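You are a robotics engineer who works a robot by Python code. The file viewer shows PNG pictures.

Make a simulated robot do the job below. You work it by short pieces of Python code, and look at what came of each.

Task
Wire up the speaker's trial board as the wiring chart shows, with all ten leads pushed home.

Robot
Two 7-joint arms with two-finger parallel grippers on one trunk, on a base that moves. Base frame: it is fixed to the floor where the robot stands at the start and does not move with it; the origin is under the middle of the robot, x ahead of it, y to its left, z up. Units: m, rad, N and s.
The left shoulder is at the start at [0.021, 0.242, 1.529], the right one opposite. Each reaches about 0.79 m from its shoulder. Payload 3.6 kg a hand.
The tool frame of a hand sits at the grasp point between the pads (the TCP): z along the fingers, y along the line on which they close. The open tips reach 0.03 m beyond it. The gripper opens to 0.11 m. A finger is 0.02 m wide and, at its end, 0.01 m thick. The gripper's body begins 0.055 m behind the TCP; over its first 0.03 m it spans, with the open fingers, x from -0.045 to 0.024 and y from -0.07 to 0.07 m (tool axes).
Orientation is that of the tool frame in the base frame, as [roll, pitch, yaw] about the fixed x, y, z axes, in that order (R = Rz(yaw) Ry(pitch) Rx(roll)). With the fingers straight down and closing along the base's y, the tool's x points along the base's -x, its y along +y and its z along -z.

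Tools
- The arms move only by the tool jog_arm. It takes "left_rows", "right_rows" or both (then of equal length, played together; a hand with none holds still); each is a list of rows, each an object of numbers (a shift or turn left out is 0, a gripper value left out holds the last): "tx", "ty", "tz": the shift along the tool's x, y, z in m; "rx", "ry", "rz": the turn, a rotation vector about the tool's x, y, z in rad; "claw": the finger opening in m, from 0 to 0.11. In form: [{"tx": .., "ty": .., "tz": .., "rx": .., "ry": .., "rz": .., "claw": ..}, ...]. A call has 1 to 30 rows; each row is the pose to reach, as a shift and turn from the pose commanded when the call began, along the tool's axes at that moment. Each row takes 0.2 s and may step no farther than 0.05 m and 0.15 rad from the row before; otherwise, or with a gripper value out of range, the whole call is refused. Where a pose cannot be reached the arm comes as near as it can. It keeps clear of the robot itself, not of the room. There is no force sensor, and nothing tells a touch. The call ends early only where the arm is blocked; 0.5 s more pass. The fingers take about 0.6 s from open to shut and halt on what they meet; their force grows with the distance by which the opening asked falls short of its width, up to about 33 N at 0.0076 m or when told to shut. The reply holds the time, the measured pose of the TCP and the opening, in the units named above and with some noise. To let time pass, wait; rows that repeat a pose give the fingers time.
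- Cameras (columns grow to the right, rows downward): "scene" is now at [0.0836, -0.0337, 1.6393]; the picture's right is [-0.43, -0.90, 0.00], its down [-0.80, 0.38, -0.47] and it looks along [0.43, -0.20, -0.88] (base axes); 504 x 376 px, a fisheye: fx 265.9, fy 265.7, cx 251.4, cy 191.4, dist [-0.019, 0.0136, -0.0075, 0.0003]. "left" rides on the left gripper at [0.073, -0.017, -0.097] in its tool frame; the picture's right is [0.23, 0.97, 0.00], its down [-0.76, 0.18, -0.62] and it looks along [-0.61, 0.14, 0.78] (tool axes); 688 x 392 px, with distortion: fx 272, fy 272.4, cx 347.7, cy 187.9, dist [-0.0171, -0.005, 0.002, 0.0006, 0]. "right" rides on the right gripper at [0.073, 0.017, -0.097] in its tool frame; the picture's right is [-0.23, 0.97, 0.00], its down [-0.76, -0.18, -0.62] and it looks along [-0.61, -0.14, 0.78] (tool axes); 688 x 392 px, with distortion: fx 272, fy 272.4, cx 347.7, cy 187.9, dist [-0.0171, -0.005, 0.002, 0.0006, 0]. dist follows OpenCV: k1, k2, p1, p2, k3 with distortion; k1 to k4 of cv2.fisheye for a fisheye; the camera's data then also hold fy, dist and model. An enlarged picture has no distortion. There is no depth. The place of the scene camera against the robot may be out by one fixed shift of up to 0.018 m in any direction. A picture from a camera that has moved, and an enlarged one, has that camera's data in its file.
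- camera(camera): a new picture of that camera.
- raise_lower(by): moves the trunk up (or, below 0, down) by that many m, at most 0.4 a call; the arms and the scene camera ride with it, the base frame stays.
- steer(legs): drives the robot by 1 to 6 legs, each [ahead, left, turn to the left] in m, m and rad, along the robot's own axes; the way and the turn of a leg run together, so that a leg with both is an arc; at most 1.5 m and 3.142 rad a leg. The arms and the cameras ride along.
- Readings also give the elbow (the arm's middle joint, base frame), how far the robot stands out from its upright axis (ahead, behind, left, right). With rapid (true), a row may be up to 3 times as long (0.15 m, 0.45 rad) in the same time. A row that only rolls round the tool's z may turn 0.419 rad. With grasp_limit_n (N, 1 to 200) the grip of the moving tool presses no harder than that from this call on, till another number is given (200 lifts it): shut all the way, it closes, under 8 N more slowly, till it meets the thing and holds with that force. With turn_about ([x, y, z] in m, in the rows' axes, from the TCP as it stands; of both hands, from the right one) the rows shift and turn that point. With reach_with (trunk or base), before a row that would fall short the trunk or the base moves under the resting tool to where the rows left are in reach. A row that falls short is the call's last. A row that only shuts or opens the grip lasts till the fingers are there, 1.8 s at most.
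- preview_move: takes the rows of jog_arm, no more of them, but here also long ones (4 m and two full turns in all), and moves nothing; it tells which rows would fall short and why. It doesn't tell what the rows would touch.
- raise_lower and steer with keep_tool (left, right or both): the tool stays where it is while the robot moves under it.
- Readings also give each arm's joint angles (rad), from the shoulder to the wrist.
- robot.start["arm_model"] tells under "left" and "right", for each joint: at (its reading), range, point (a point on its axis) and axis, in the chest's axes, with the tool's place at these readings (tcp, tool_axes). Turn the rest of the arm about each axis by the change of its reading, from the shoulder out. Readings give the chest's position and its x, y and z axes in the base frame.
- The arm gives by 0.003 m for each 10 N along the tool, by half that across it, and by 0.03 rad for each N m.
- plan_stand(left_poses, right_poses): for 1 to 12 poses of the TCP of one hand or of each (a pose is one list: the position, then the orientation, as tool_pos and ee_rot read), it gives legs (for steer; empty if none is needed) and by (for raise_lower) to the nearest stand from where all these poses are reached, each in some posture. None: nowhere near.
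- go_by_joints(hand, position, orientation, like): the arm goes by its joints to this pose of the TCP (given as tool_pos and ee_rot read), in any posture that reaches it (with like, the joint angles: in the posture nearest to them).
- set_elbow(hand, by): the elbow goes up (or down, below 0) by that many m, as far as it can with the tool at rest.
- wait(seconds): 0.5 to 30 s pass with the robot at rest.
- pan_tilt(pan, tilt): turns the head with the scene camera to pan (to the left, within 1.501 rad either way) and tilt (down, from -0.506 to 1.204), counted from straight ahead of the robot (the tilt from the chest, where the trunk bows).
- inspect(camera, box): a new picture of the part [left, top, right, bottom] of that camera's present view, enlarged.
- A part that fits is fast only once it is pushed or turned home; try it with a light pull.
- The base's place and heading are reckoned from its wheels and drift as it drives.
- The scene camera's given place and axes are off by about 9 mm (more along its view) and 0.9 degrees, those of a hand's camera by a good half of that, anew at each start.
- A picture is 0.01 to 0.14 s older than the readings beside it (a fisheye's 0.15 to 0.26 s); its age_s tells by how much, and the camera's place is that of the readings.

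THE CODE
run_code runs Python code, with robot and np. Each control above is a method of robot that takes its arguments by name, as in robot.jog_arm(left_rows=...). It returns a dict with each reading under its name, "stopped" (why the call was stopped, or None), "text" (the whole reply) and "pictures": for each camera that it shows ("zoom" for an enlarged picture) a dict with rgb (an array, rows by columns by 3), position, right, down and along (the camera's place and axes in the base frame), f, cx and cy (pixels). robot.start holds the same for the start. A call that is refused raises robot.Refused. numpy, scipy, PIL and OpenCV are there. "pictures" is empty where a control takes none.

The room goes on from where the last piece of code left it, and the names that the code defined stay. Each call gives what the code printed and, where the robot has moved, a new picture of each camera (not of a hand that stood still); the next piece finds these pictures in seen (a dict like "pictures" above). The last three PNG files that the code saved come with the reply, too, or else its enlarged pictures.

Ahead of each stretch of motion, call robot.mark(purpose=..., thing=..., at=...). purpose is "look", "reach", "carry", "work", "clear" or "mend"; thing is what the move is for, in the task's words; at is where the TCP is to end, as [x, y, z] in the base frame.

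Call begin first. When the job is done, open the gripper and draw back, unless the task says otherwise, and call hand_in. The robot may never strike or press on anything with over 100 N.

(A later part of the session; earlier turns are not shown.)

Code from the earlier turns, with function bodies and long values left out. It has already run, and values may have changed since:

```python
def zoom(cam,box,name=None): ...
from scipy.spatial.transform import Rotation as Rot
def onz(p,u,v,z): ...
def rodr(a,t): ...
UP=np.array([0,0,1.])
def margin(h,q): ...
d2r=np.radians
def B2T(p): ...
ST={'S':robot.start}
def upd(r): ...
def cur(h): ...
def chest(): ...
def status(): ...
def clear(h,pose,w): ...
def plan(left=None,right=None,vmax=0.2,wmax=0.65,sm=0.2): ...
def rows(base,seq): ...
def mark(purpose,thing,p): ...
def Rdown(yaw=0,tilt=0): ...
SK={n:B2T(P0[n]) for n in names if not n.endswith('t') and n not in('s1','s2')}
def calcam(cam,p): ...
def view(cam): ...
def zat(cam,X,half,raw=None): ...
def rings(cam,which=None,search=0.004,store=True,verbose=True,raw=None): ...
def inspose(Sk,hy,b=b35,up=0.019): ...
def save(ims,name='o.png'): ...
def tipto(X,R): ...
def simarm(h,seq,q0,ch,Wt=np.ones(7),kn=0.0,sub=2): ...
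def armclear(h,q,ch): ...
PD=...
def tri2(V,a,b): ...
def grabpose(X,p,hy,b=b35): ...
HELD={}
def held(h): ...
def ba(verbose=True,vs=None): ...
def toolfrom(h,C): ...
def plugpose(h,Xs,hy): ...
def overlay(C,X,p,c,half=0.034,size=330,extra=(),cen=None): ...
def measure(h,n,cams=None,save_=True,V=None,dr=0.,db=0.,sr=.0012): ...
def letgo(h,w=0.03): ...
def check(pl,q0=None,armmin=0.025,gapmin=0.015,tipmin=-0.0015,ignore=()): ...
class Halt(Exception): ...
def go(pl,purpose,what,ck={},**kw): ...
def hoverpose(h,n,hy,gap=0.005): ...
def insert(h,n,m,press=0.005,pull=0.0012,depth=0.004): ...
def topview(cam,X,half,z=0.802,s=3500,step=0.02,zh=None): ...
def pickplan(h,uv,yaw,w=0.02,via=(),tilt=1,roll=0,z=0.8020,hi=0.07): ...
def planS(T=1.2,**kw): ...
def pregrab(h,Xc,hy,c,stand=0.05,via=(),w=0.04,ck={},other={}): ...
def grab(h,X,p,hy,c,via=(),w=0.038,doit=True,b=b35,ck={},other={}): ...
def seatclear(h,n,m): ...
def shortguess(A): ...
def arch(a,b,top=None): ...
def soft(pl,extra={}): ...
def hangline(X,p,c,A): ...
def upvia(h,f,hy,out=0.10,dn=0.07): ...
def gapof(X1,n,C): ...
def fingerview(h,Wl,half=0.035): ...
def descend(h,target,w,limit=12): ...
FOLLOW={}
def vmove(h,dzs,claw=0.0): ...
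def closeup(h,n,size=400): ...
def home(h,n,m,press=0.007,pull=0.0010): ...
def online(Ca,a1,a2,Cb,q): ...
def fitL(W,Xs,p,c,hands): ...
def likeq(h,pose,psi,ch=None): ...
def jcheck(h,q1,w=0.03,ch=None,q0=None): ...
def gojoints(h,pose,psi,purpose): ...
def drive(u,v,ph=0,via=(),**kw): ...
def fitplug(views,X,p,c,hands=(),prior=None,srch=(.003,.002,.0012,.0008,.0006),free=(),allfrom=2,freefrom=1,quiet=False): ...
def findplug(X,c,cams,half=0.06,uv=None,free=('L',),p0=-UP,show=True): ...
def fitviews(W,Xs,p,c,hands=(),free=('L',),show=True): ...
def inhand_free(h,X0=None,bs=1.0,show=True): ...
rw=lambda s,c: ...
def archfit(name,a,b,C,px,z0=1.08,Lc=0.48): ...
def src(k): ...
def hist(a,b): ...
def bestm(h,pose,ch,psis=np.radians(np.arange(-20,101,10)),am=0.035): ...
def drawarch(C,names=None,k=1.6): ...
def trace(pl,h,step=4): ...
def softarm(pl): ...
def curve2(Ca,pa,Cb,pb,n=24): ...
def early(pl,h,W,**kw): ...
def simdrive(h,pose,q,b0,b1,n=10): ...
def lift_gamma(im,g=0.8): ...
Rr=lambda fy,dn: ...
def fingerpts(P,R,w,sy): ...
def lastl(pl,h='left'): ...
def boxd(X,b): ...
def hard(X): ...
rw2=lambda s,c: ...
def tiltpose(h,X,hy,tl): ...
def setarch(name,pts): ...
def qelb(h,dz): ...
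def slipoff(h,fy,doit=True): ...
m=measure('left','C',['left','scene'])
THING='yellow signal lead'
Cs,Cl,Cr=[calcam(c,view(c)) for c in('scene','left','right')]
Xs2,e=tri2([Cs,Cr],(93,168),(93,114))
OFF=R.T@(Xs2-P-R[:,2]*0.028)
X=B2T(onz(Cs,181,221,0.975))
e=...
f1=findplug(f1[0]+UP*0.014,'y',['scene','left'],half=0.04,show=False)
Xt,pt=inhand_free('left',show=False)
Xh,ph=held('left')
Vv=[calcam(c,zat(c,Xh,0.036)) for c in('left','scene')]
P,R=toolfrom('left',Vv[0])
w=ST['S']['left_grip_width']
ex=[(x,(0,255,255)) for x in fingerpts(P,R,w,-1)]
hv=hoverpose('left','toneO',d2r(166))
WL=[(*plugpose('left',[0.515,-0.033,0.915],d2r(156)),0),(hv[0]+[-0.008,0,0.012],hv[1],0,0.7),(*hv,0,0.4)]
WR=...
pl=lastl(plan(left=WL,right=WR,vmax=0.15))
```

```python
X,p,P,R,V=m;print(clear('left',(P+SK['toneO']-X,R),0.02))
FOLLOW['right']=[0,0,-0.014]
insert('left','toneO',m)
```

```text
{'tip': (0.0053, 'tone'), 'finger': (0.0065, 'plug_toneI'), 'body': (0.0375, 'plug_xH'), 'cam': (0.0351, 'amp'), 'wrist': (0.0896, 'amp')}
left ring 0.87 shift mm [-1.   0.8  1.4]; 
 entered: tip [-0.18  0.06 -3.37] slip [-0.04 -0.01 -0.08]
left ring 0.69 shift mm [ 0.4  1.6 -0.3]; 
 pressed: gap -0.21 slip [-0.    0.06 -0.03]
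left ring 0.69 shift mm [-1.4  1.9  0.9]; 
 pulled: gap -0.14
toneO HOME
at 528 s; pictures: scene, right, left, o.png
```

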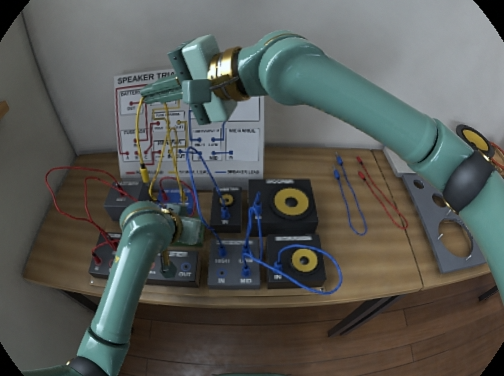

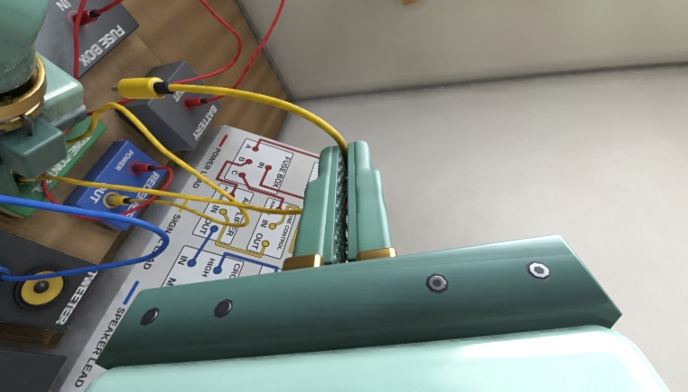

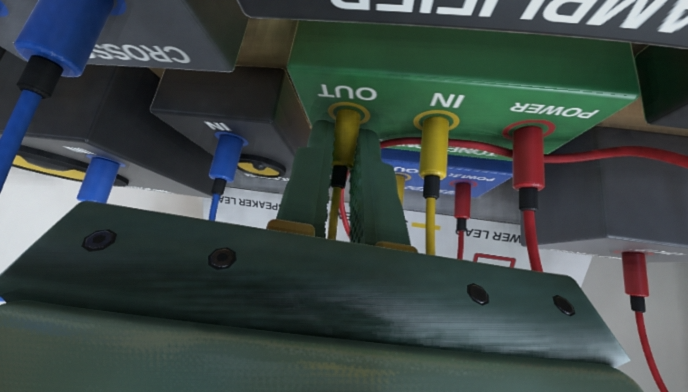

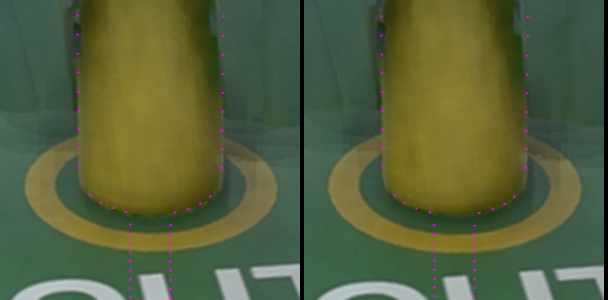

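```python
P,R=cur('right');Xs2,e=tri2([calcam('scene',view('scene')),calcam('right',view('right'))],(145,175),(137,88));print(Xs2,e)
f2=findplug(Xs2,'y',['scene','right'],half=0.04)
ST['wleft']=0.02
for hy in(150,138):
    g=grabpose(*f2,d2r(hy),d2r(38));ap=g[1][:,2]*[1,1,0.4];ap/=np.linalg.norm(ap)
    P,R=cur('left');via=[(P+[-0.055,0.006,0.03],R,0.02,0.7),(np.array([0.462,0.0,0.97]),inspose(P,d2r(150),d2r(38))[1],0.03),(g[0]-ap*0.06-UP*0.045,g[1],0.036)]
    pl=plan(left=via+[(g[0]-ap*0.048,g[1],0.036),(*g,0.036)]);check(pl,ignore=['toneO']);soft(pl,{'hang':hangline(*f2,'y','right')[:14]});softarm(pl)
ST['wleft']=0
```

```text
[0.5293 0.0088 1.07  ] 0.0007879784766678071
{'L': 29.75}
plug [0.5302 0.0112 1.0555] [-0.068  0.067 -0.995] [85, 85] 0.89 ray gap 0.4 mm
left OK 14 rows tip:0.005/tone@0 finger:0.009/plug_toneI@0 body:0.036/plug_xH@0 cam:0.036/amp@0 | arm (0.114, 'amp') margin 0.07 j4 err 0.0000 q [ 0.71  0.46 -0.3   2.25  1.85 -2.6   1.32] E [0.31 0.2  1.03]
gap 0.052
left soft {'recO-toneI': '0.004@0', 'tw-xH': '0.007@3', 'recP-A': '0.009@0', 'toneP-C': '0.009@7', 'hang': '0.018@11'}
left arm soft {}
left OK 14 rows tip:0.005/tone@0 finger:0.009/plug_toneI@0 body:0.036/plug_xH@0 cam:0.036/amp@0 | arm (0.114, 'amp') margin 0.11 j4 err 0.0000 q [ 0.72  0.51 -0.26  2.19  1.91 -2.46  1.03] E [0.3  0.21 1.03]
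gap 0.051
left soft {'recO-toneI': '0.004@0', 'tw-xH': '0.008@3', 'recP-A': '0.009@0', 'toneP-C': '0.001@7', 'hang': '0.018@11'}
left arm soft {}
at 528 s; pictures: o.png
```

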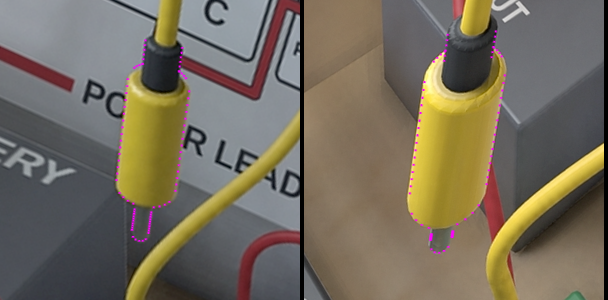

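```python
letgo('left',0.02)
g=grabpose(*f2,d2r(154),d2r(38));ap=g[1][:,2]*[1,1,0.4];ap/=np.linalg.norm(ap)
P,R=cur('left');via=[(P+[-0.055,0.006,0.03],R,0.02,0.7),(np.array([0.468,-0.005,0.97]),inspose(P,d2r(155),d2r(38))[1],0.03),(g[0]-ap*0.055-UP*0.045+[0,-0.012,0],g[1],0.036)]
pl=plan(left=via+[(g[0]-ap*0.045,g[1],0.036)]);soft(pl,{'hang':hangline(*f2,'y','right')[:14]})
go(pl,'reach',THING,dict(ignore=['toneO']))
f2=findplug(f2[0]-f2[1]*0.014,'y',['left','scene'],half=0.04,p0=f2[1]);f2b=findplug(f2[0]-f2[1]*0.014,'y',['left','right'],half=0.04,p0=f2[1],show=False)
```

```text
left width 0.0204 t 528.9
left soft {'recO-toneI': '0.004@0', 'tw-xH': '0.008@3', 'recP-A': '0.009@0', 'toneP-C': '0.020@7', 'hang': '0.024@8'}
left OK 13 rows tip:0.005/tone@0 finger:0.010/plug_toneI@0 body:0.036/plug_xH@0 cam:0.036/amp@0 | arm (0.114, 'amp') margin 0.03 j6 err 0.0000 q [ 0.75  0.58 -0.31  2.4   2.09 -2.73  1.65] E [0.31 0.23 1.05]
gap 0.074
left end err mm [ 1.5 -0.5  0.9] deg [-0.11  0.1   0.08] w 0.0354
{'L': 27.31}
plug [0.5259 0.0074 1.0622] [-0.07   0.054 -0.996] [85, 81] 0.74 ray gap 0.1 mm
{'L': 27.86}
plug [0.5292 0.0069 1.0609] [-0.067  0.056 -0.996] [85, 85] 0.69 ray gap 2.1 mm
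at 532 s; pictures: scene, left, o.png
```

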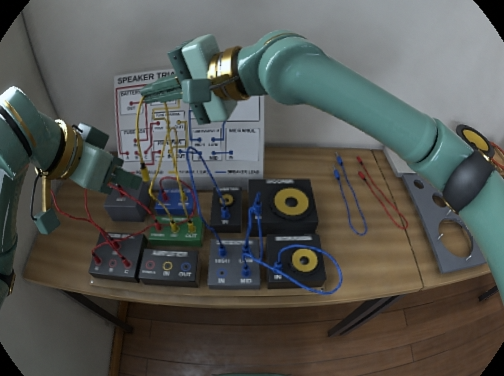

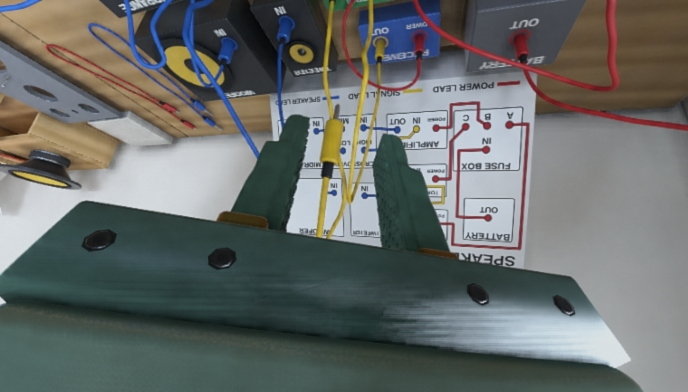

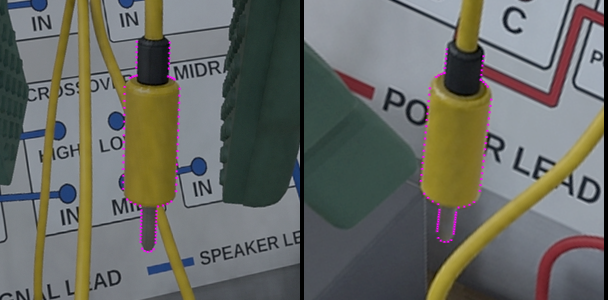

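```python
f2=(f2[0]*0.45+f2b[0]*0.55,f2b[1]);PD['y'].update(L=0.028)
grab('left',*f2,d2r(154),'y',w=0.036,b=d2r(38));Xt,pt=inhand_free('left',show=False);print(HELD['left'])
def seatview(h,Xt,pt,c,name='z1.png',cams=('scene',)):
    Xh,ph=held(h);Vv=[calcam(k,zat(k,Xh,0.036)) for k in(h,)+cams];P,R=toolfrom(h,Vv[0]);w=ST['S'][h+'_grip_width']
    ex=[(x,(0,255,255)) for x in fingerpts(P,R,w,-1 if h=='left' else 1)];save([overlay(C,P+R@Xt,R@pt,c,half=0.028,size=560,extra=ex) for C in Vv],name)
seatview('left',Xt,pt,'y')
slipoff('right',74)
save([zoom('scene',[50,30,230,250])['rgb']])
```

```text
left OK 10 rows  | arm (0.161, 'plug_A') margin 0.12 j4 err 0.0000 q [ 0.79  0.57 -0.43  2.28  1.79 -2.45  1.4 ] E [0.31 0.23 1.05]
gap 0.051
left end err mm [-1.2  1.2  0.2] deg [0.15 0.02 0.02] w 0.0105
{'L': 28.34, 'Lp': 13.9}
in hand [ 0.011  -0.      0.0377] [0.617 0.003 0.787] [50] 0.36 tip corner above shoulder 6.7 mm
{'X': array([ 0.0117, -0.    ,  0.0353]), 'p': array([0.6157, 0.    , 0.788 ]), 'c': 'y'}
right OK 13 rows  | arm (0.279, 'midc') margin 0.49 j2 err 0.0000 q [ 1.89  0.14 -1.38  1.37  2.2  -1.51  1.98] E [ 0.42 -0.43  1.32]
gap 0.051
right end err mm [-4.7  0.7  0.6] deg [ 0.11  0.33 -0.31] w 0.0321
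at 539 s; pictures: scene, right, left, z1.png, o.png
```

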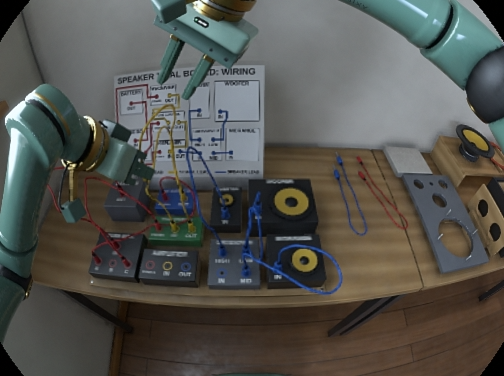

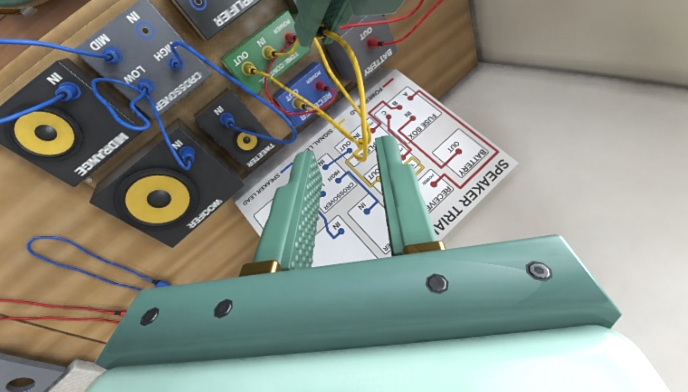

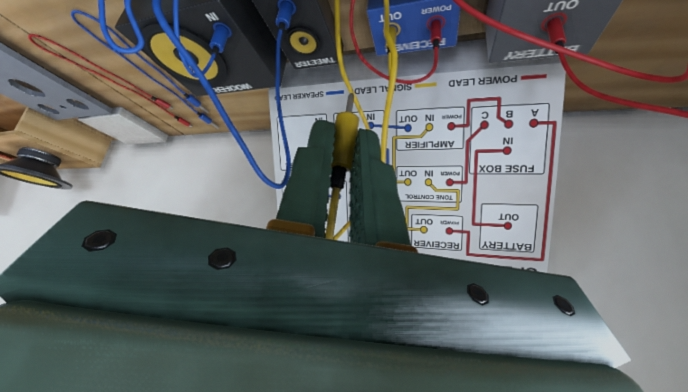

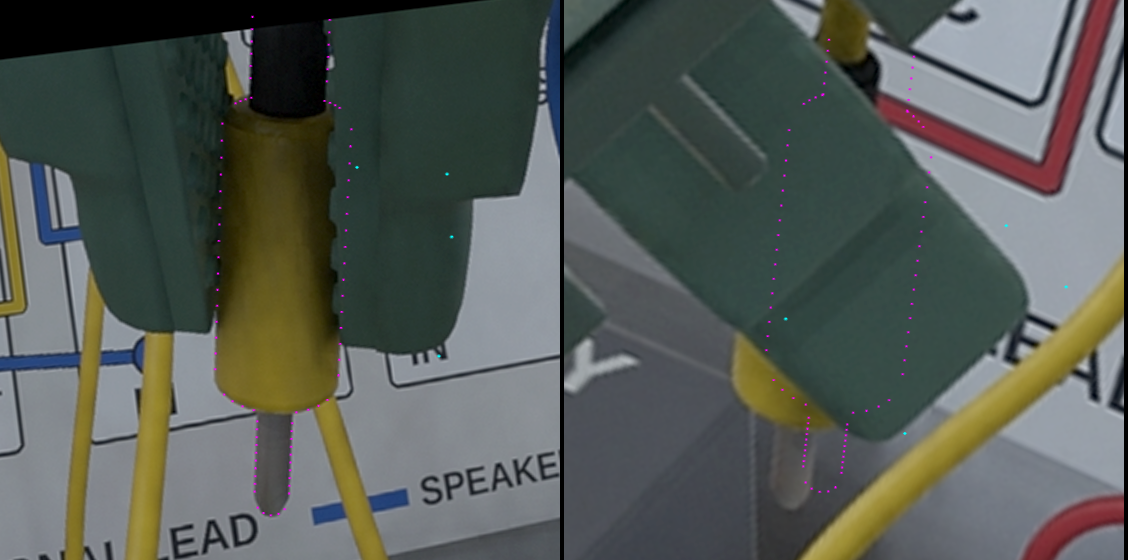

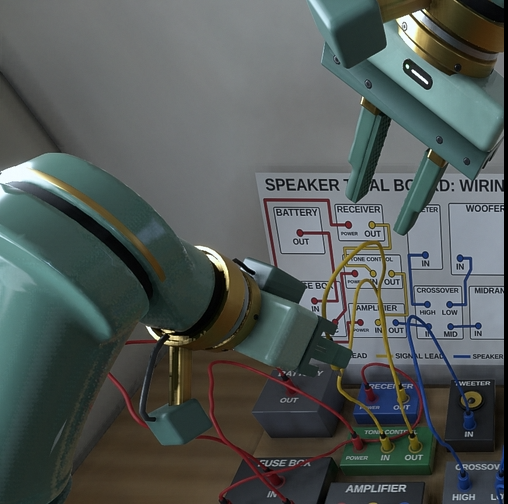

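```python
HELD['left'].update(X=np.array([0.0113,0,0.0371]),p=pt)
save([topview('scene',(0.70,-0.53),0.17,s=3000,zh=0.14)[:,150:850]],'z1.png')
hv=hoverpose('left','ampI',d2r(160))
WL=[(*plugpose('left',[0.495,0.0,0.99],d2r(152)),0),(*plugpose('left',[0.467,0.008,0.925],d2r(155)),0),(hv[0]+[0,0,0.012],hv[1],0),(*hv,0,0.5)]
pl=plan(left=WL,vmax=0.18);check(pl);soft(pl);trace(pl,'left',3)
print(robot.preview_move(left_rows=rows(cur('left'),pl['left']+[(hv[0]-[0,0,0.026],hv[1],0)]))['text'])
```

```text
left OK 11 rows tip:0.025/amp@10 | arm (0.165, 'plug_A') margin 0.08 j4 err 0.0000 q [-0.05  0.44 -0.29  2.34  0.77 -1.64  0.69] E [0.11 0.19 0.96]
gap 0.067
left soft {'recO-toneI': '0.034@3', 'toneP-C': '0.008@5'}
0 [0.53 0.01 1.07] [ 0.8   0.61 -0.45  2.28  1.77 -2.39  1.38] E [0.31 0.23 1.06] m0.23
3 [0.51 0.   1.02] [ 0.5   0.53 -0.33  2.39  1.49 -2.26  1.15] E [0.25 0.22 1.  ] m0.13
6 [0.47 0.01 0.93] [ 0.07  0.46 -0.26  2.41  0.98 -1.85  0.77] E [0.14 0.2  0.96] m0.10
9 [0.47 0.01 0.89] [-0.05  0.44 -0.29  2.34  0.77 -1.64  0.69] E [0.11 0.19 0.96] m0.17
10 [0.47 0.01 0.89] [-0.05  0.44 -0.29  2.34  0.77 -1.64  0.69] E [0.11 0.19 0.96] m0.17
every row is in reach
at 539 s; pictures: scene, z1.png
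```

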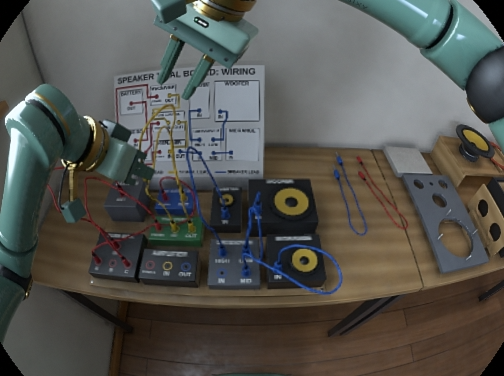

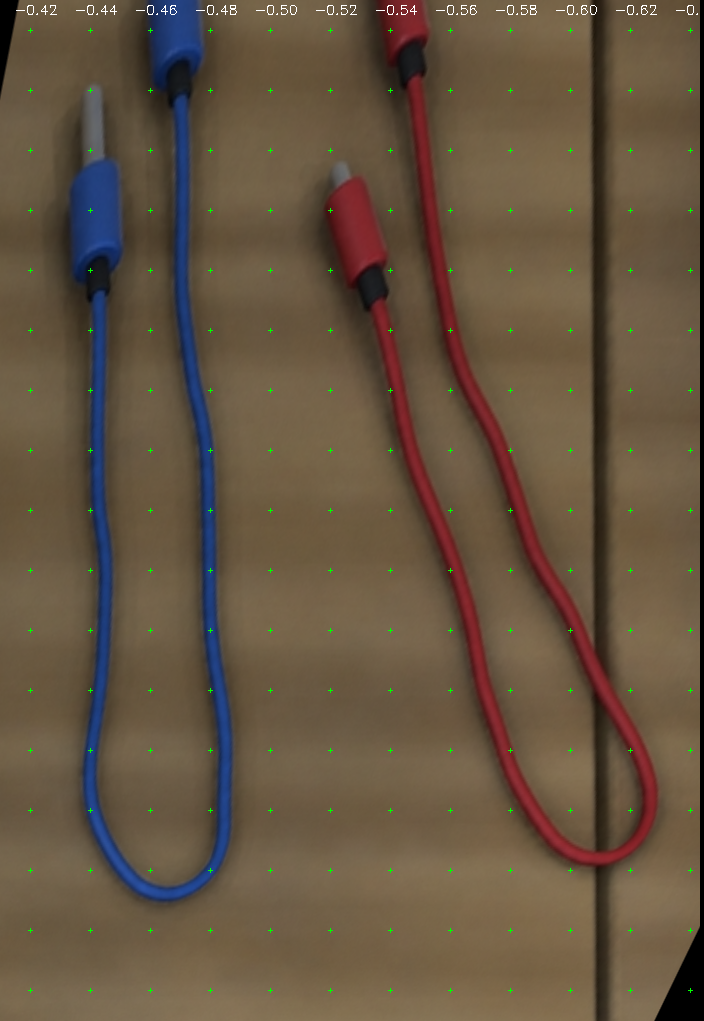

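```python
Wp=pickplan('right',(0.645,-0.570),13,w=0.014,hi=0.025,tilt=4,z=0.8026);print(bestm('right',Wp[1][:2],chest()))
WR=[(np.array([0.57,-0.22,1.23]),Rr(80,64),0.02),(np.array([0.60,-0.44,1.08]),Rdown(d2r(0),d2r(10))@rodr(np.array([1.,0,0]),0),0.016),(Wp[0][0]+[-0.005,0.0,0.05],Wp[0][1],0.014),Wp[0]+(0.5,)]
pl=lastl(plan(left=WL,right=WR,vmax=0.18));trace(pl,'right',5);go(pl,'carry',THING+' to AMPLIFIER IN');status()
if ST['S']['left_grip_width']<0.008: raise Halt('plug lost')
m=measure('left','ampI',['left','scene']);seatclear('left','ampI',m)
save([fingerview('right',Wp[1])],'z1.png')
```

```text
0.69@10[-20..100]
0 [ 0.56 -0.07  1.21] [ 1.89  0.15 -1.37  1.39  2.2  -1.51  2.  ] E [ 0.42 -0.44  1.32] m0.55
5 [ 0.57 -0.2   1.2 ] [ 1.87  0.44 -1.36  1.51  2.38 -1.72  1.82] E [ 0.4  -0.52  1.31] m0.48
10 [ 0.59 -0.36  1.11] [ 1.75  0.71 -1.44  1.63  2.23 -1.87  1.58] E [ 0.37 -0.6   1.27] m0.63
15 [ 0.62 -0.49  0.99] [ 1.49  0.86 -1.43  1.51  1.92 -1.75  1.09] E [ 0.34 -0.63  1.21] m0.94
20 [ 0.64 -0.57  0.86] [ 1.26  0.74 -1.37  0.97  1.81 -1.5   0.43] E [ 0.35 -0.6   1.15] m0.93
24 [ 0.65 -0.57  0.83] [ 1.22  0.67 -1.37  0.83  1.78 -1.43  0.33] E [ 0.36 -0.59  1.13] m0.80
right OK 25 rows tip:0.025/table@24 | arm (0.18, 'baffle') margin 0.48 j5 err 0.0000 q [ 1.22  0.67 -1.37  0.83  1.78 -1.43  0.33] E [ 0.36 -0.59  1.13]
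left OK 25 rows tip:0.025/amp@23 | arm (0.165, 'plug_A') margin 0.08 j4 err 0.0000 q [-0.05  0.45 -0.29  2.34  0.77 -1.64  0.7 ] E [0.11 0.2  0.96]
gap 0.067
right end err mm [ 3.2 -1.5  1.4] deg [-0.39 -0.22  0.4 ] w 0.0145
left end err mm [ 1.  -0.6 -0.5] deg [ 0.14 -0.08  0.03] w 0.0105
t 544.2 chest [ 0.0995 -0.1736  1.2459] ypr [-0.3  5.7  0. ] out [0.629, 0.319, 0.443, 0.477]
left [0.4521 0.0164 0.9086] z [ 0.579 -0.212 -0.787] x [-0.739  0.27  -0.617] w 0.0105 q [-0.04  0.46 -0.31  2.34  0.76 -1.62  0.72] E [0.112 0.201 0.961]
right [ 0.6463 -0.572   0.857 ] z [ 0.072  0.009 -0.997] x [-0.97  -0.232 -0.072] w 0.0145 q [ 1.22  0.66 -1.35  0.81  1.77 -1.43  0.31] E [ 0.357 -0.585  1.138]
left ring 0.94 shift mm [-2.   1.2  0.5]; scene ring 0.47 shift mm [-0.2 -0.1  0. ]; 
 hand only tip [-0.18  0.71  5.08] | all tip [-0.88  0.9   5.43] shoulder [-0.8   0.89 19.23] p [-0.006  0.    -1.   ] [47, 18] 0.57 inhand [ 0.0116 -0.0002  0.0364] b 38.5
at home: {'tip': (0.0062, 'amp'), 'finger': (0.0223, 'amp'), 'body': (0.0504, 'plug_C'), 'cam': (0.0995, 'amp'), 'wrist': (0.1125, 'plug_C')}
at 544 s; pictures: scene, right, left, o.png, z1.png
```

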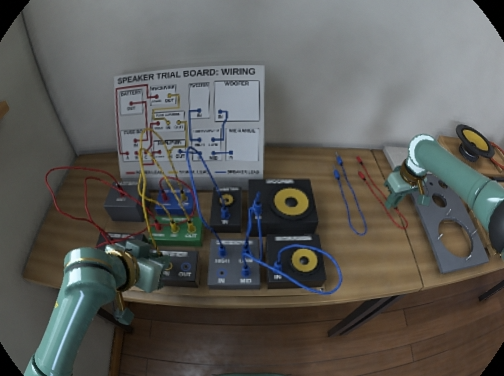

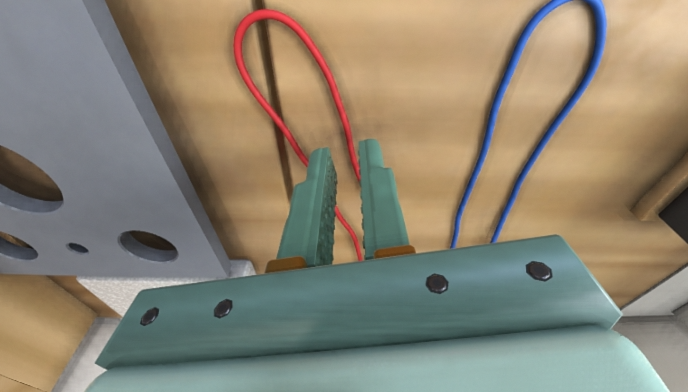

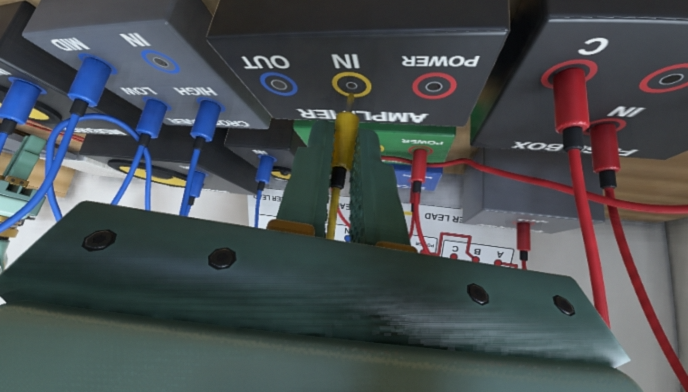

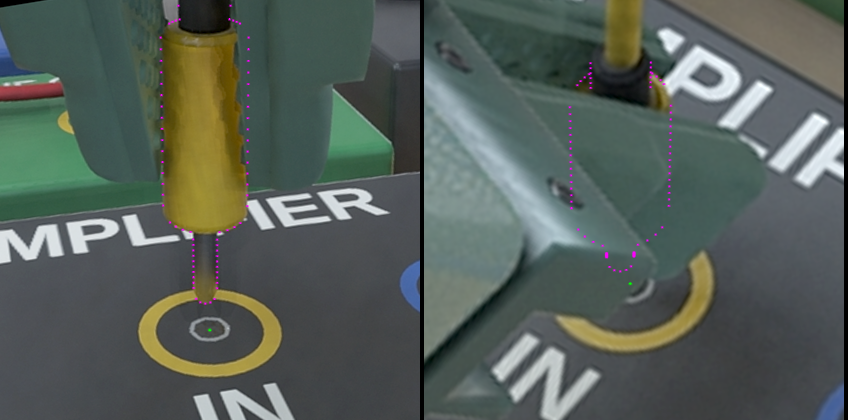

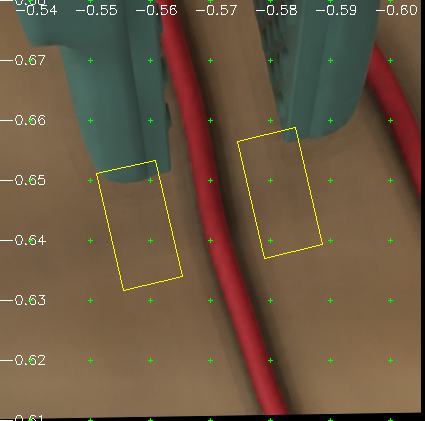

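```python
insert('left','ampI',m)
save([zoom('scene',[40,110,240,300])['rgb']],'z1.png')
```

```text
left ring 0.92 shift mm [-0.6  1.4  0.5]; 
 entered: tip [-0.53  0.08 -3.23] slip [-0.02 -0.08  0.01]
left ring 0.73 shift mm [ 0.1  2.  -0.1]; 
 pressed: gap -0.31 slip [ 0.03 -0.01  0.07]
left ring 0.73 shift mm [-1.9  1.7  0.3]; 
 pulled: gap -0.66
ampI HOME
at 547 s; pictures: scene, left, o.png, z1.png
```

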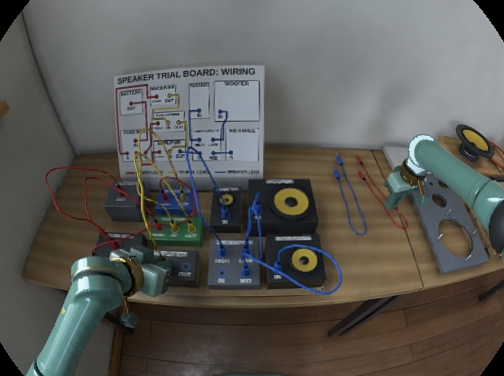

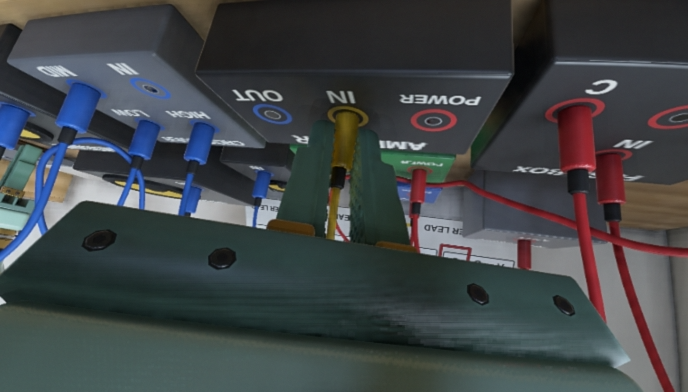

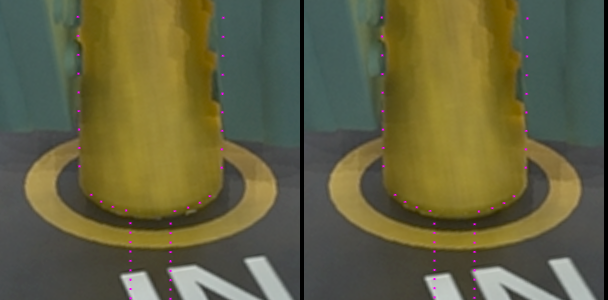

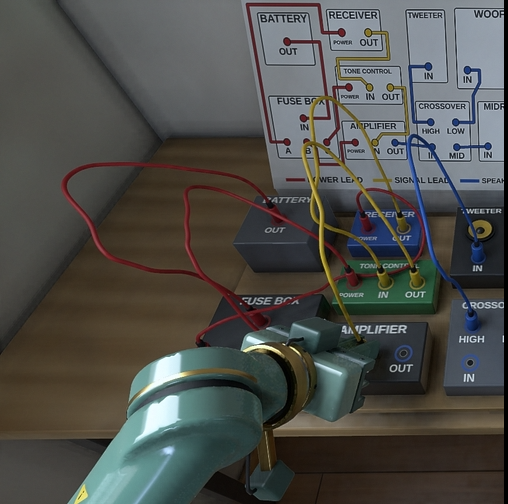

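```python
Cz=calcam('scene',zoom('scene',[40,110,240,300]))
archfit('toneO-ampI','toneO','ampI',Cz,[(413,268),(400,235),(382,185),(360,135),(338,104),(322,97),(311,110),(315,160),(314,195),(325,255),(340,305),(358,340)],z0=1.1)
archfit('recO-toneI','recO','toneI',Cz,[(398,213),(378,192),(345,165),(318,145),(306,143),(304,160),(313,195),(316,225),(335,236),(362,246),(381,268)])
ch=chest()
for nm,ps in[('pre',inspose([0.395,0.10,0.955],d2r(122))),('grab',inspose([0.42,0.06,0.94],d2r(122))),('ampP',inspose(SK['ampP'],d2r(165))),('up',inspose([0.385,0.13,1.03],d2r(120),d2r(42))),('short',inspose([0.46,0.045,1.07],d2r(120),d2r(42))),('B',inspose(SK['B'],d2r(170),d2r(42))),('Bpre',inspose([0.42,0.15,0.9],d2r(150),d2r(42)))]:
    print(nm,bestm('left',ps,ch),clear('left',ps,0.02)['finger'],end=' ');soft({'left':[(*ps,0.02)]})
```

```text
toneO-ampI [[0.586, -0.02, 0.931], [0.61, -0.007, 0.997], [0.632, 0.012, 1.063], [0.616, 0.045, 1.081], [0.575, 0.044, 1.035], [0.527, 0.041, 0.982], [0.49, 0.029, 0.934]]
recO-toneI [[0.656, 0.02, 0.927], [0.641, 0.042, 0.99], [0.61, 0.05, 1.049], [0.564, 0.037, 1.079], [0.522, 0.027, 1.047], [0.536, 0.026, 0.983], [0.56, 0.015, 0.931]]
pre 0.10@20[20..100] (0.1022, 'plug_C') left soft {'toneP-C': '0.029@0'}
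grab 0.13@10[10..100] (0.0808, 'plug_C') left soft {'toneP-C': '0.003@0'}
ampP 0.23@-10[-20..100] (0.009, 'plug_ampI') left soft {'toneP-C': '0.004@0', 'toneO-ampI': '0.017@0'}
up 0.10@20[20..100] (0.1759, 'plug_A') left soft {}
short 0.16@20[20..100] (0.1985, 'plug_ampI') left soft {'toneP-C': '0.039@0'}
B 0.31@0[-20..100] (0.0073, 'plug_A') left soft {'bat-fI': '0.037@0', 'recP-A': '0.015@0', 'toneP-C': '0.014@0'}
Bpre 0.17@-10[-20..100] (0.0508, 'plug_A') left soft {'recP-A': '0.035@0'}
at 547 s; pictures: 1370_zoom.png
```

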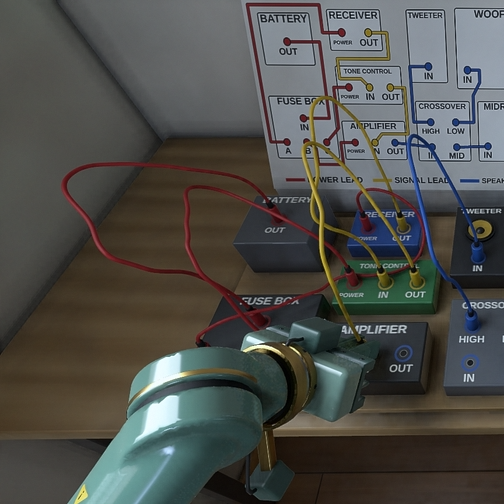

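```python
letgo('left',0.026)
P,R=cur('left');wait_l=inspose([0.392,0.078,0.925],d2r(128))
pl=plan(left=[(P+[-0.042,0.016,0.012],Rot.from_euler('z',d2r(-8)).as_matrix()@R,0.026,0.7),(*wait_l,0.036)]);soft(pl)
go(pl,'clear',THING,dict(ignore=['ampI']))
THING='red power lead'
descend('right',(Wp[1][0]+[0,0.0005,0.0],Wp[1][1]),0.012)
P,R=cur('right')
W1=[(P+[0,0.002,0.04],R,0,0.6),(*tipto([0.64,-0.55,0.93],Rr(88,76)),0,0.7),(*tipto([0.63,-0.52,1.07],Rr(66,50)),0,0.7)]
W2=[(*tipto([0.64,-0.50,1.27],Rr(52,20)),0),(*tipto([0.60,-0.41,1.48],Rr(55,0)),0),(*tipto([0.51,-0.19,1.535],Rr(70,0)),0),(*tipto([0.455,0.03,1.51],Rr(84,0)),0,0.8),(*tipto([0.452,0.04,1.32],Rr(86,0)),0,0.7)]
go(plan(right=W1,vmax=0.18),'carry',THING);status()
pl=planS(right=W2,wmax=0.74,vmax=0.22)
for dz in(0,-0.03,-0.06):
    sm=simarm('right',pl['right'],qelb('right',dz) if dz else ST['S']['right_joint angles'],chest())
    print(dz,'m %.2f'%min(margin('right',s[0]).min() for s in sm),'q6max %.2f'%max(s[0][5] for s in sm),sm[-1][0].round(2),sm[-1][1].round(2))
save([zoom('scene',[320,110,460,270])['rgb']])
```

```text
left width 0.0254 t 548.2
left soft {'toneP-C': '0.007@4', 'toneO-ampI': '0.011@0'}
left OK 10 rows tip:0.005/amp@0 finger:0.021/amp@0 | arm (0.084, 'sill') margin 0.05 j4 err 0.0000 q [-0.35  1.11  0.08  2.45  1.45 -1.23  0.15] E [0.09 0.35 1.11]
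gap 0.445
left end err mm [ 1.1  0.7 -0.5] deg [-0.31  0.21 -0.08] w 0.0356
right width 0.0036 t 552.9
right OK 17 rows tip:0.001/table@0 finger:0.023/table@0 | arm (0.16, 'baffle') margin 0.45 j5 err 0.0000 q [ 1.37  1.06 -1.13  1.3   2.41 -1.55  1.02] E [ 0.29 -0.68  1.21]
gap 0.497
right end err mm [ 1.3 -1.1 -1.9] deg [-0.05  0.09  0.02] w 0.0036
t 556.6 chest [ 0.0989 -0.1736  1.2473] ypr [-0.3  5.7  0. ] out [0.593, 0.319, 0.598, 0.57]
left [0.3863 0.0872 0.9591] z [ 0.35  -0.457 -0.818] x [-0.505  0.643 -0.575] w 0.0356 q [-0.34  1.09  0.09  2.44  1.47 -1.25  0.13] E [0.087 0.344 1.103]
right [ 0.624  -0.5376  1.0896] z [ 0.26   0.587 -0.767] x [-0.914  0.406  0.001] w 0.0036 q [ 1.36  1.06 -1.12  1.3   2.41 -1.55  1.03] E [ 0.285 -0.674  1.204]
0 m 0.33 q6max -0.33 [ 1.65  0.22 -1.31  1.86  1.19 -0.33  2.15] [ 0.43 -0.46  1.25]
-0.03 m 0.45 q6max -0.59 [ 1.44  0.14 -1.09  1.86  1.34 -0.59  1.96] [ 0.42 -0.43  1.19]
-0.06 m 0.39 q6max -0.82 [ 1.27  0.03 -0.91  1.86  1.37 -0.82  1.88] [ 0.41 -0.4   1.14]
at 558 s; pictures: scene, right, left, o.png
```

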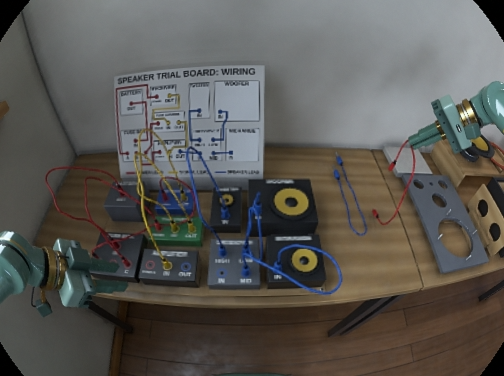

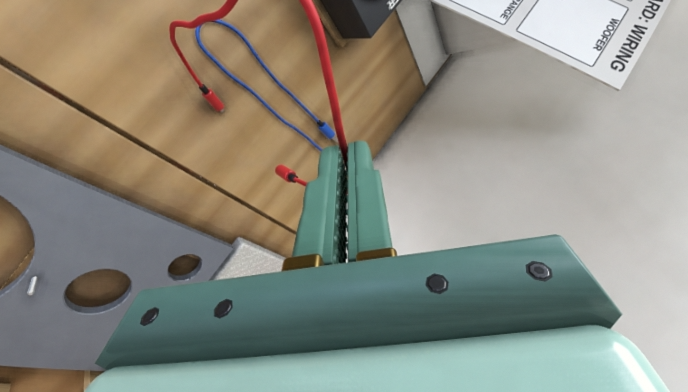

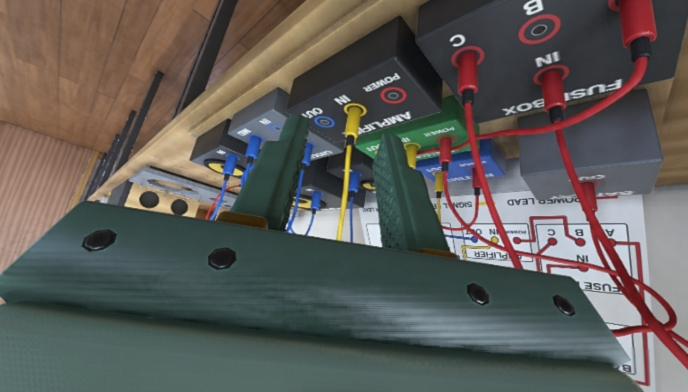

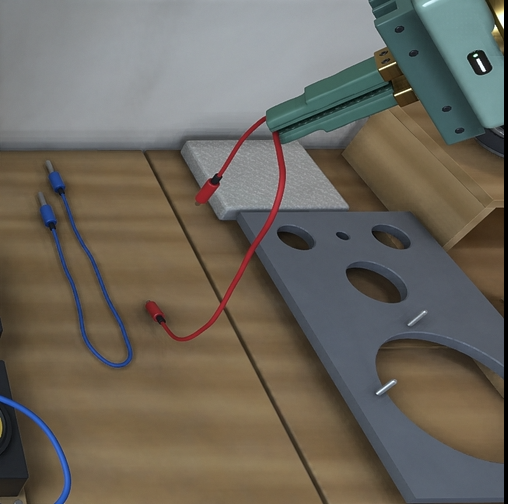

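```python
mark('carry',THING,cur('right')[0]);upd(robot.set_elbow(hand='right',by=-0.045))
pl=planS(right=W2,wmax=0.74,vmax=0.22);go(pl,'carry',THING);upd(robot.wait(seconds=2.5));status();save([view('left')['rgb']])
```

```text
right OK 35 rows  | arm (0.252, 'cabinet') margin 0.48 j5 err 0.0000 q [ 1.4   0.12 -1.05  1.86  1.35 -0.64  1.94] E [ 0.42 -0.43  1.18]
gap 0.212
right end err mm [1.8 1.6 0.1] deg [-0.    0.   -0.27] w 0.0036
t 569.5 chest [ 0.0987 -0.1725  1.247 ] ypr [-0.3  5.7 -0. ] out [0.439, 0.319, 0.599, 0.317]
left [0.3866 0.0874 0.9593] z [ 0.35  -0.457 -0.818] x [-0.505  0.643 -0.575] w 0.0356 q [-0.34  1.09  0.09  2.44  1.47 -1.25  0.14] E [0.087 0.344 1.103]
right [0.4518 0.0137 1.3203] z [ 0.075  0.997 -0.   ] x [-0.997  0.075  0.002] w 0.0036 q [ 1.39  0.1  -1.03  1.86  1.35 -0.67  1.94] E [ 0.422 -0.425  1.172]
at 570 s; pictures: scene, right, o.png
```

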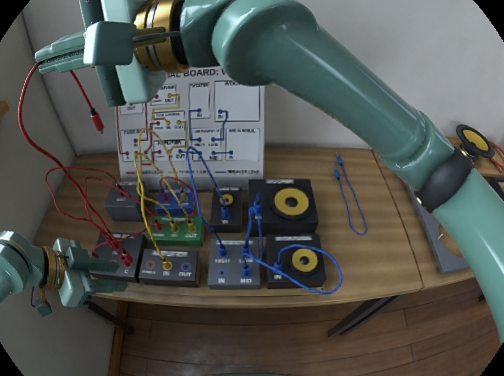

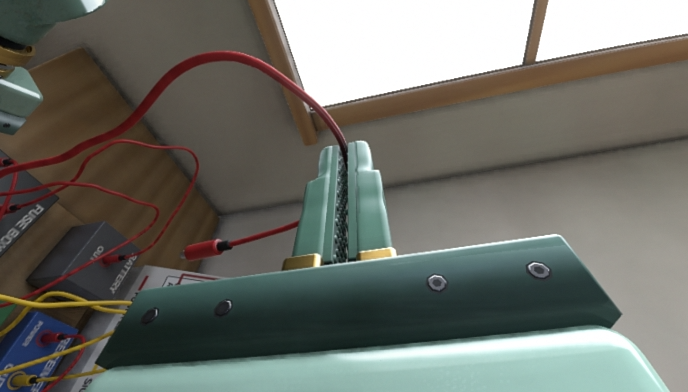

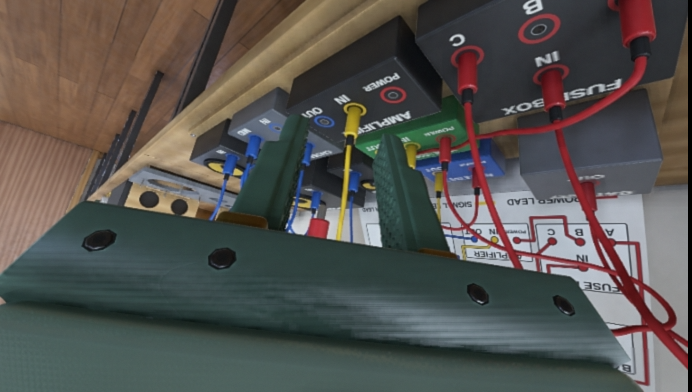

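```python
Cs,Cl,Cr=[calcam(c,view(c)) for c in('scene','left','right')]
Xb,e=tri2([Cs,Cl],(128,264),(318,220));print('shoulder',Xb,e);Xc=Xb+UP*0.014
Xs2,e=tri2([Cs,Cr],(97,122),(203,249));P,R=cur('right');OFF=R.T@(Xs2-P-R[:,2]*0.028);print('short',Xs2,e,OFF)
g=grabpose(Xb,-UP,d2r(125));ap=g[1][:,2]*[1,1,0.4];ap/=np.linalg.norm(ap)
seq=[(g[0]-ap*0.04,g[1],0.036),(*g,0.036),(*inspose([0.44,0.05,0.90],d2r(150)),0.014),(*inspose(SK['ampP'],d2r(165)),0.014),(*inspose([0.415,0.075,0.90],d2r(145)),0.02),(*inspose([0.385,0.12,1.02],d2r(120),d2r(42)),0.03),(*inspose([0.46,0.045,1.07],d2r(120),d2r(42)),0.03),(*inspose([0.41,0.14,0.98],d2r(130),d2r(42)),0.014),(*inspose([0.435,0.155,0.89],d2r(160),d2r(42)),0.014),(*inspose(SK['B'],d2r(170),d2r(42)),0.014)]
pl=plan(left=seq)
for dz in(0,-0.06,-0.1):
    q0=qelb('left',dz) if dz else ST['S']['left_joint angles'];sm=simarm('left',pl['left'],q0,chest())
    print(dz,'m %.2f'%min(margin('left',s[0]).min() for s in sm),'err %.4f'%max(s[2] for s in sm),min(armclear('left',s[0],chest())[:2] for s in sm),'Emax',np.max([s[1] for s in sm],0).round(2),'q6',np.round([min(s[0][5] for s in sm),max(s[0][5] for s in sm)],2))
```

```text
shoulder [0.4103 0.0481 0.971 ] 0.0013352316393413738
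short [0.5134 0.0469 1.1951] 7.017745584685166e-05 [-0.0592 -0.1251  0.0097]
0 m 0.01 err 0.0000 (0.048, 'sill') Emax [0.16 0.38 1.25] q6 [-1.49 -0.89]
-0.06 m 0.01 err 0.0000 (0.049, 'sill') Emax [0.16 0.38 1.28] q6 [-1.63 -0.79]
-0.1 m 0.01 err 0.0000 (0.077, 'sill') Emax [0.16 0.35 1.12] q6 [-1.82 -1.36]
at 570 s; pictures: none, as the robot has not moved
```

```python
mark('reach',THING,cur('left')[0]);upd(robot.set_elbow(hand='left',by=-0.11));print(ST['S']['left_joint angles'])
P,R=cur('right');d=np.array([0.018,0.0,-0.028]);Xc2=Xc+d
g=grabpose(Xb+d,-UP,d2r(126));ap=g[1][:,2]*[1,1,0.4];ap/=np.linalg.norm(ap)
pl=lastl(planS(right=[(P+d,R,0)],left=[(g[0]-ap*0.042,g[1],0.036)],vmax=0.1));soft(pl);go(pl,'reach',THING);upd(robot.wait(seconds=1.0))
f1=findplug(Xc2,'r',['scene','left'],half=0.03)
```

```text
[-0.225, 0.609, 0.23, 2.445, 1.639, -1.852, 0.127]
right soft {}
left soft {'toneP-C': '0.009@9'}
right OK 10 rows  | arm (0.246, 'midc') margin 0.50 j2 err 0.0000 q [ 1.34  0.12 -1.06  1.81  1.41 -0.6   1.78] E [ 0.42 -0.43  1.16]
left OK 10 rows  | arm (0.18, 'sill') margin 0.06 j4 err 0.0000 q [-0.09  0.75  0.2   2.46  1.77 -1.88  0.26] E [0.11 0.29 1.02]
gap 0.167
right end err mm [0.7 0.5 0.3] deg [ 0. -0.  0.] w 0.0036
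left end err mm [-0.2  1.4  1.4] deg [ 0.31 -0.04  0.03] w 0.0356
{'L': 27.83}
plug [0.4308 0.0434 0.942 ] [-0.006  0.035 -0.999] [85, 84] 0.7 ray gap 0.7 mm
at 574 s; pictures: scene, right, left, o.png
```

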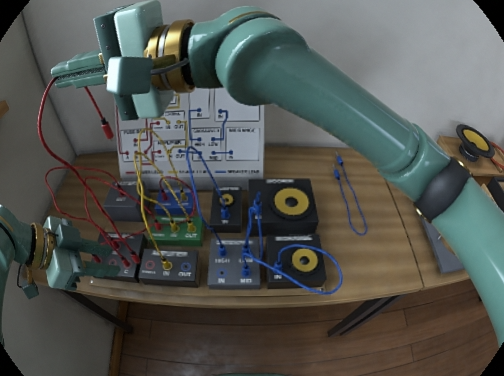

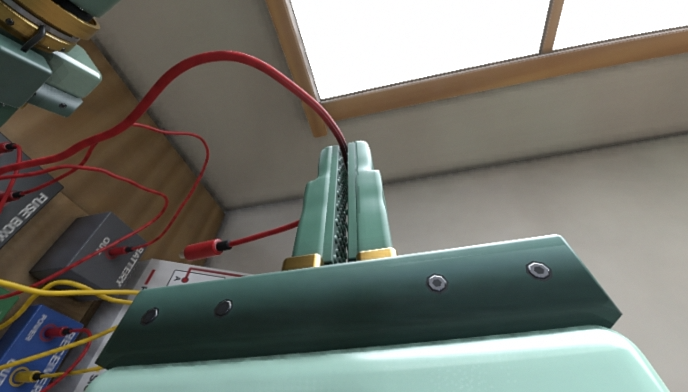

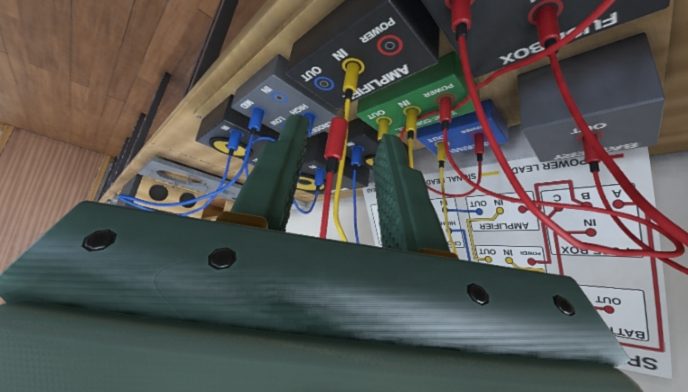

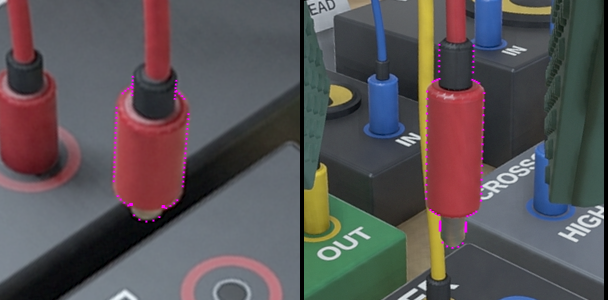

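```python
PD['r'].update(L=0.0278)
grab('left',*f1,d2r(126),'r',w=0.036,b=d2r(38));Xt,pt=inhand_free('left',show=False);print(HELD['left']);seatview('left',Xt,pt,'r')
HELD['left'].update(X=(Xt*0.4+HELD['left']['X']*0.6)*[1,0,1],p=pt)
hv=hoverpose('left','ampP',d2r(163))
WL=[(*plugpose('left',[0.445,0.05,0.90],d2r(146)),0),(hv[0]+[-0.002,0,0.010],hv[1],0,0.7),(*hv,0,0.4)]
WR=[(*tipto([0.462,0.055,1.25],Rr(86,3)),0),(*tipto([0.458,0.06,1.218],Rr(86,6)),0,0.5)]
pl=lastl(plan(left=WL,right=WR,vmax=0.15));soft(pl)
go(pl,'carry',THING+' to AMPLIFIER POWER');status()
if ST['S']['left_grip_width']<0.008: raise Halt('plug lost')
m=measure('left','ampP',['left','scene']);X,p,P,R,V=m;print(clear('left',(P+SK['ampP']-X,R),0.022))
```

```text
left OK 10 rows  | arm (0.177, 'sill') margin 0.05 j4 err 0.0000 q [ 0.01  0.64  0.02  2.41  1.6  -1.87  0.26] E [0.13 0.26 0.99]
gap 0.154
left end err mm [ 0.1 -0.7  0.4] deg [-0.18 -0.08  0.05] w 0.0104
{'L': 27.23, 'Lp': 9.68}
in hand [0.0093 0.0002 0.0405] [ 0.614 -0.003  0.789] [53] 0.62 tip corner above shoulder 7.9 mm
{'X': array([0.0127, 0.    , 0.0347]), 'p': array([0.6157, 0.    , 0.788 ]), 'c': 'r'}
right soft {}
left soft {'toneP-C': '0.002@7', 'toneO-ampI': '0.018@7'}
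right OK 12 rows  | arm (0.218, 'midc') margin 0.50 j2 err 0.0000 q [ 1.25  0.1  -1.15  1.82  1.3  -0.63  1.8 ] E [ 0.41 -0.42  1.13]
left OK 12 rows tip:0.015/plug_ampI@8 finger:0.018/plug_ampI@10 | arm (0.165, 'plug_C') margin 0.11 j4 err 0.0000 q [-0.14  0.24 -0.04  2.33  0.81 -1.68  0.44] E [0.08 0.14 0.94]
gap 0.132
right end err mm [ 0.6 -0.9 -0.9] deg [-0.03 -0.17  0.18] w 0.0036
left end err mm [ 1.  -0.6 -1.1] deg [-0.    0.22 -0.22] w 0.0104
t 579.4 chest [ 0.0996 -0.1728  1.2475] ypr [-0.3  5.7  0. ] out [0.436, 0.319, 0.377, 0.313]
left [0.4518 0.0573 0.904 ] z [ 0.585 -0.178 -0.791] x [-0.756  0.234 -0.611] w 0.0104 q [-0.14  0.25 -0.04  2.33  0.81 -1.68  0.45] E [0.078 0.143 0.943]
right [0.4567 0.0314 1.22  ] z [ 0.066  0.992 -0.105] x [-0.998  0.067 -0.003] w 0.0036 q [ 1.25  0.1  -1.15  1.82  1.31 -0.63  1.8 ] E [ 0.407 -0.42   1.128]
left ring 0.93 shift mm [-1.4  0.6  0.4]; scene ring 0.53 shift mm [-0.1  0.3  0. ]; 
 hand only tip [-0.46  0.8   5.36] | all tip [0.79 0.59 4.82] shoulder [ 0.75  0.59 14.62] p [ 0.004  0.    -1.   ] [48, 16] 0.88 inhand [ 0.0101 -0.0001  0.0379] b 37.6
{'tip': (0.0064, 'amp'), 'finger': (0.0096, 'plug_ampI'), 'body': (0.0518, 'plug_C'), 'cam': (0.1037, 'amp'), 'wrist': (0.114, 'plug_C')}
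at 580 s; pictures: scene, right, left, z1.png, o.png
```

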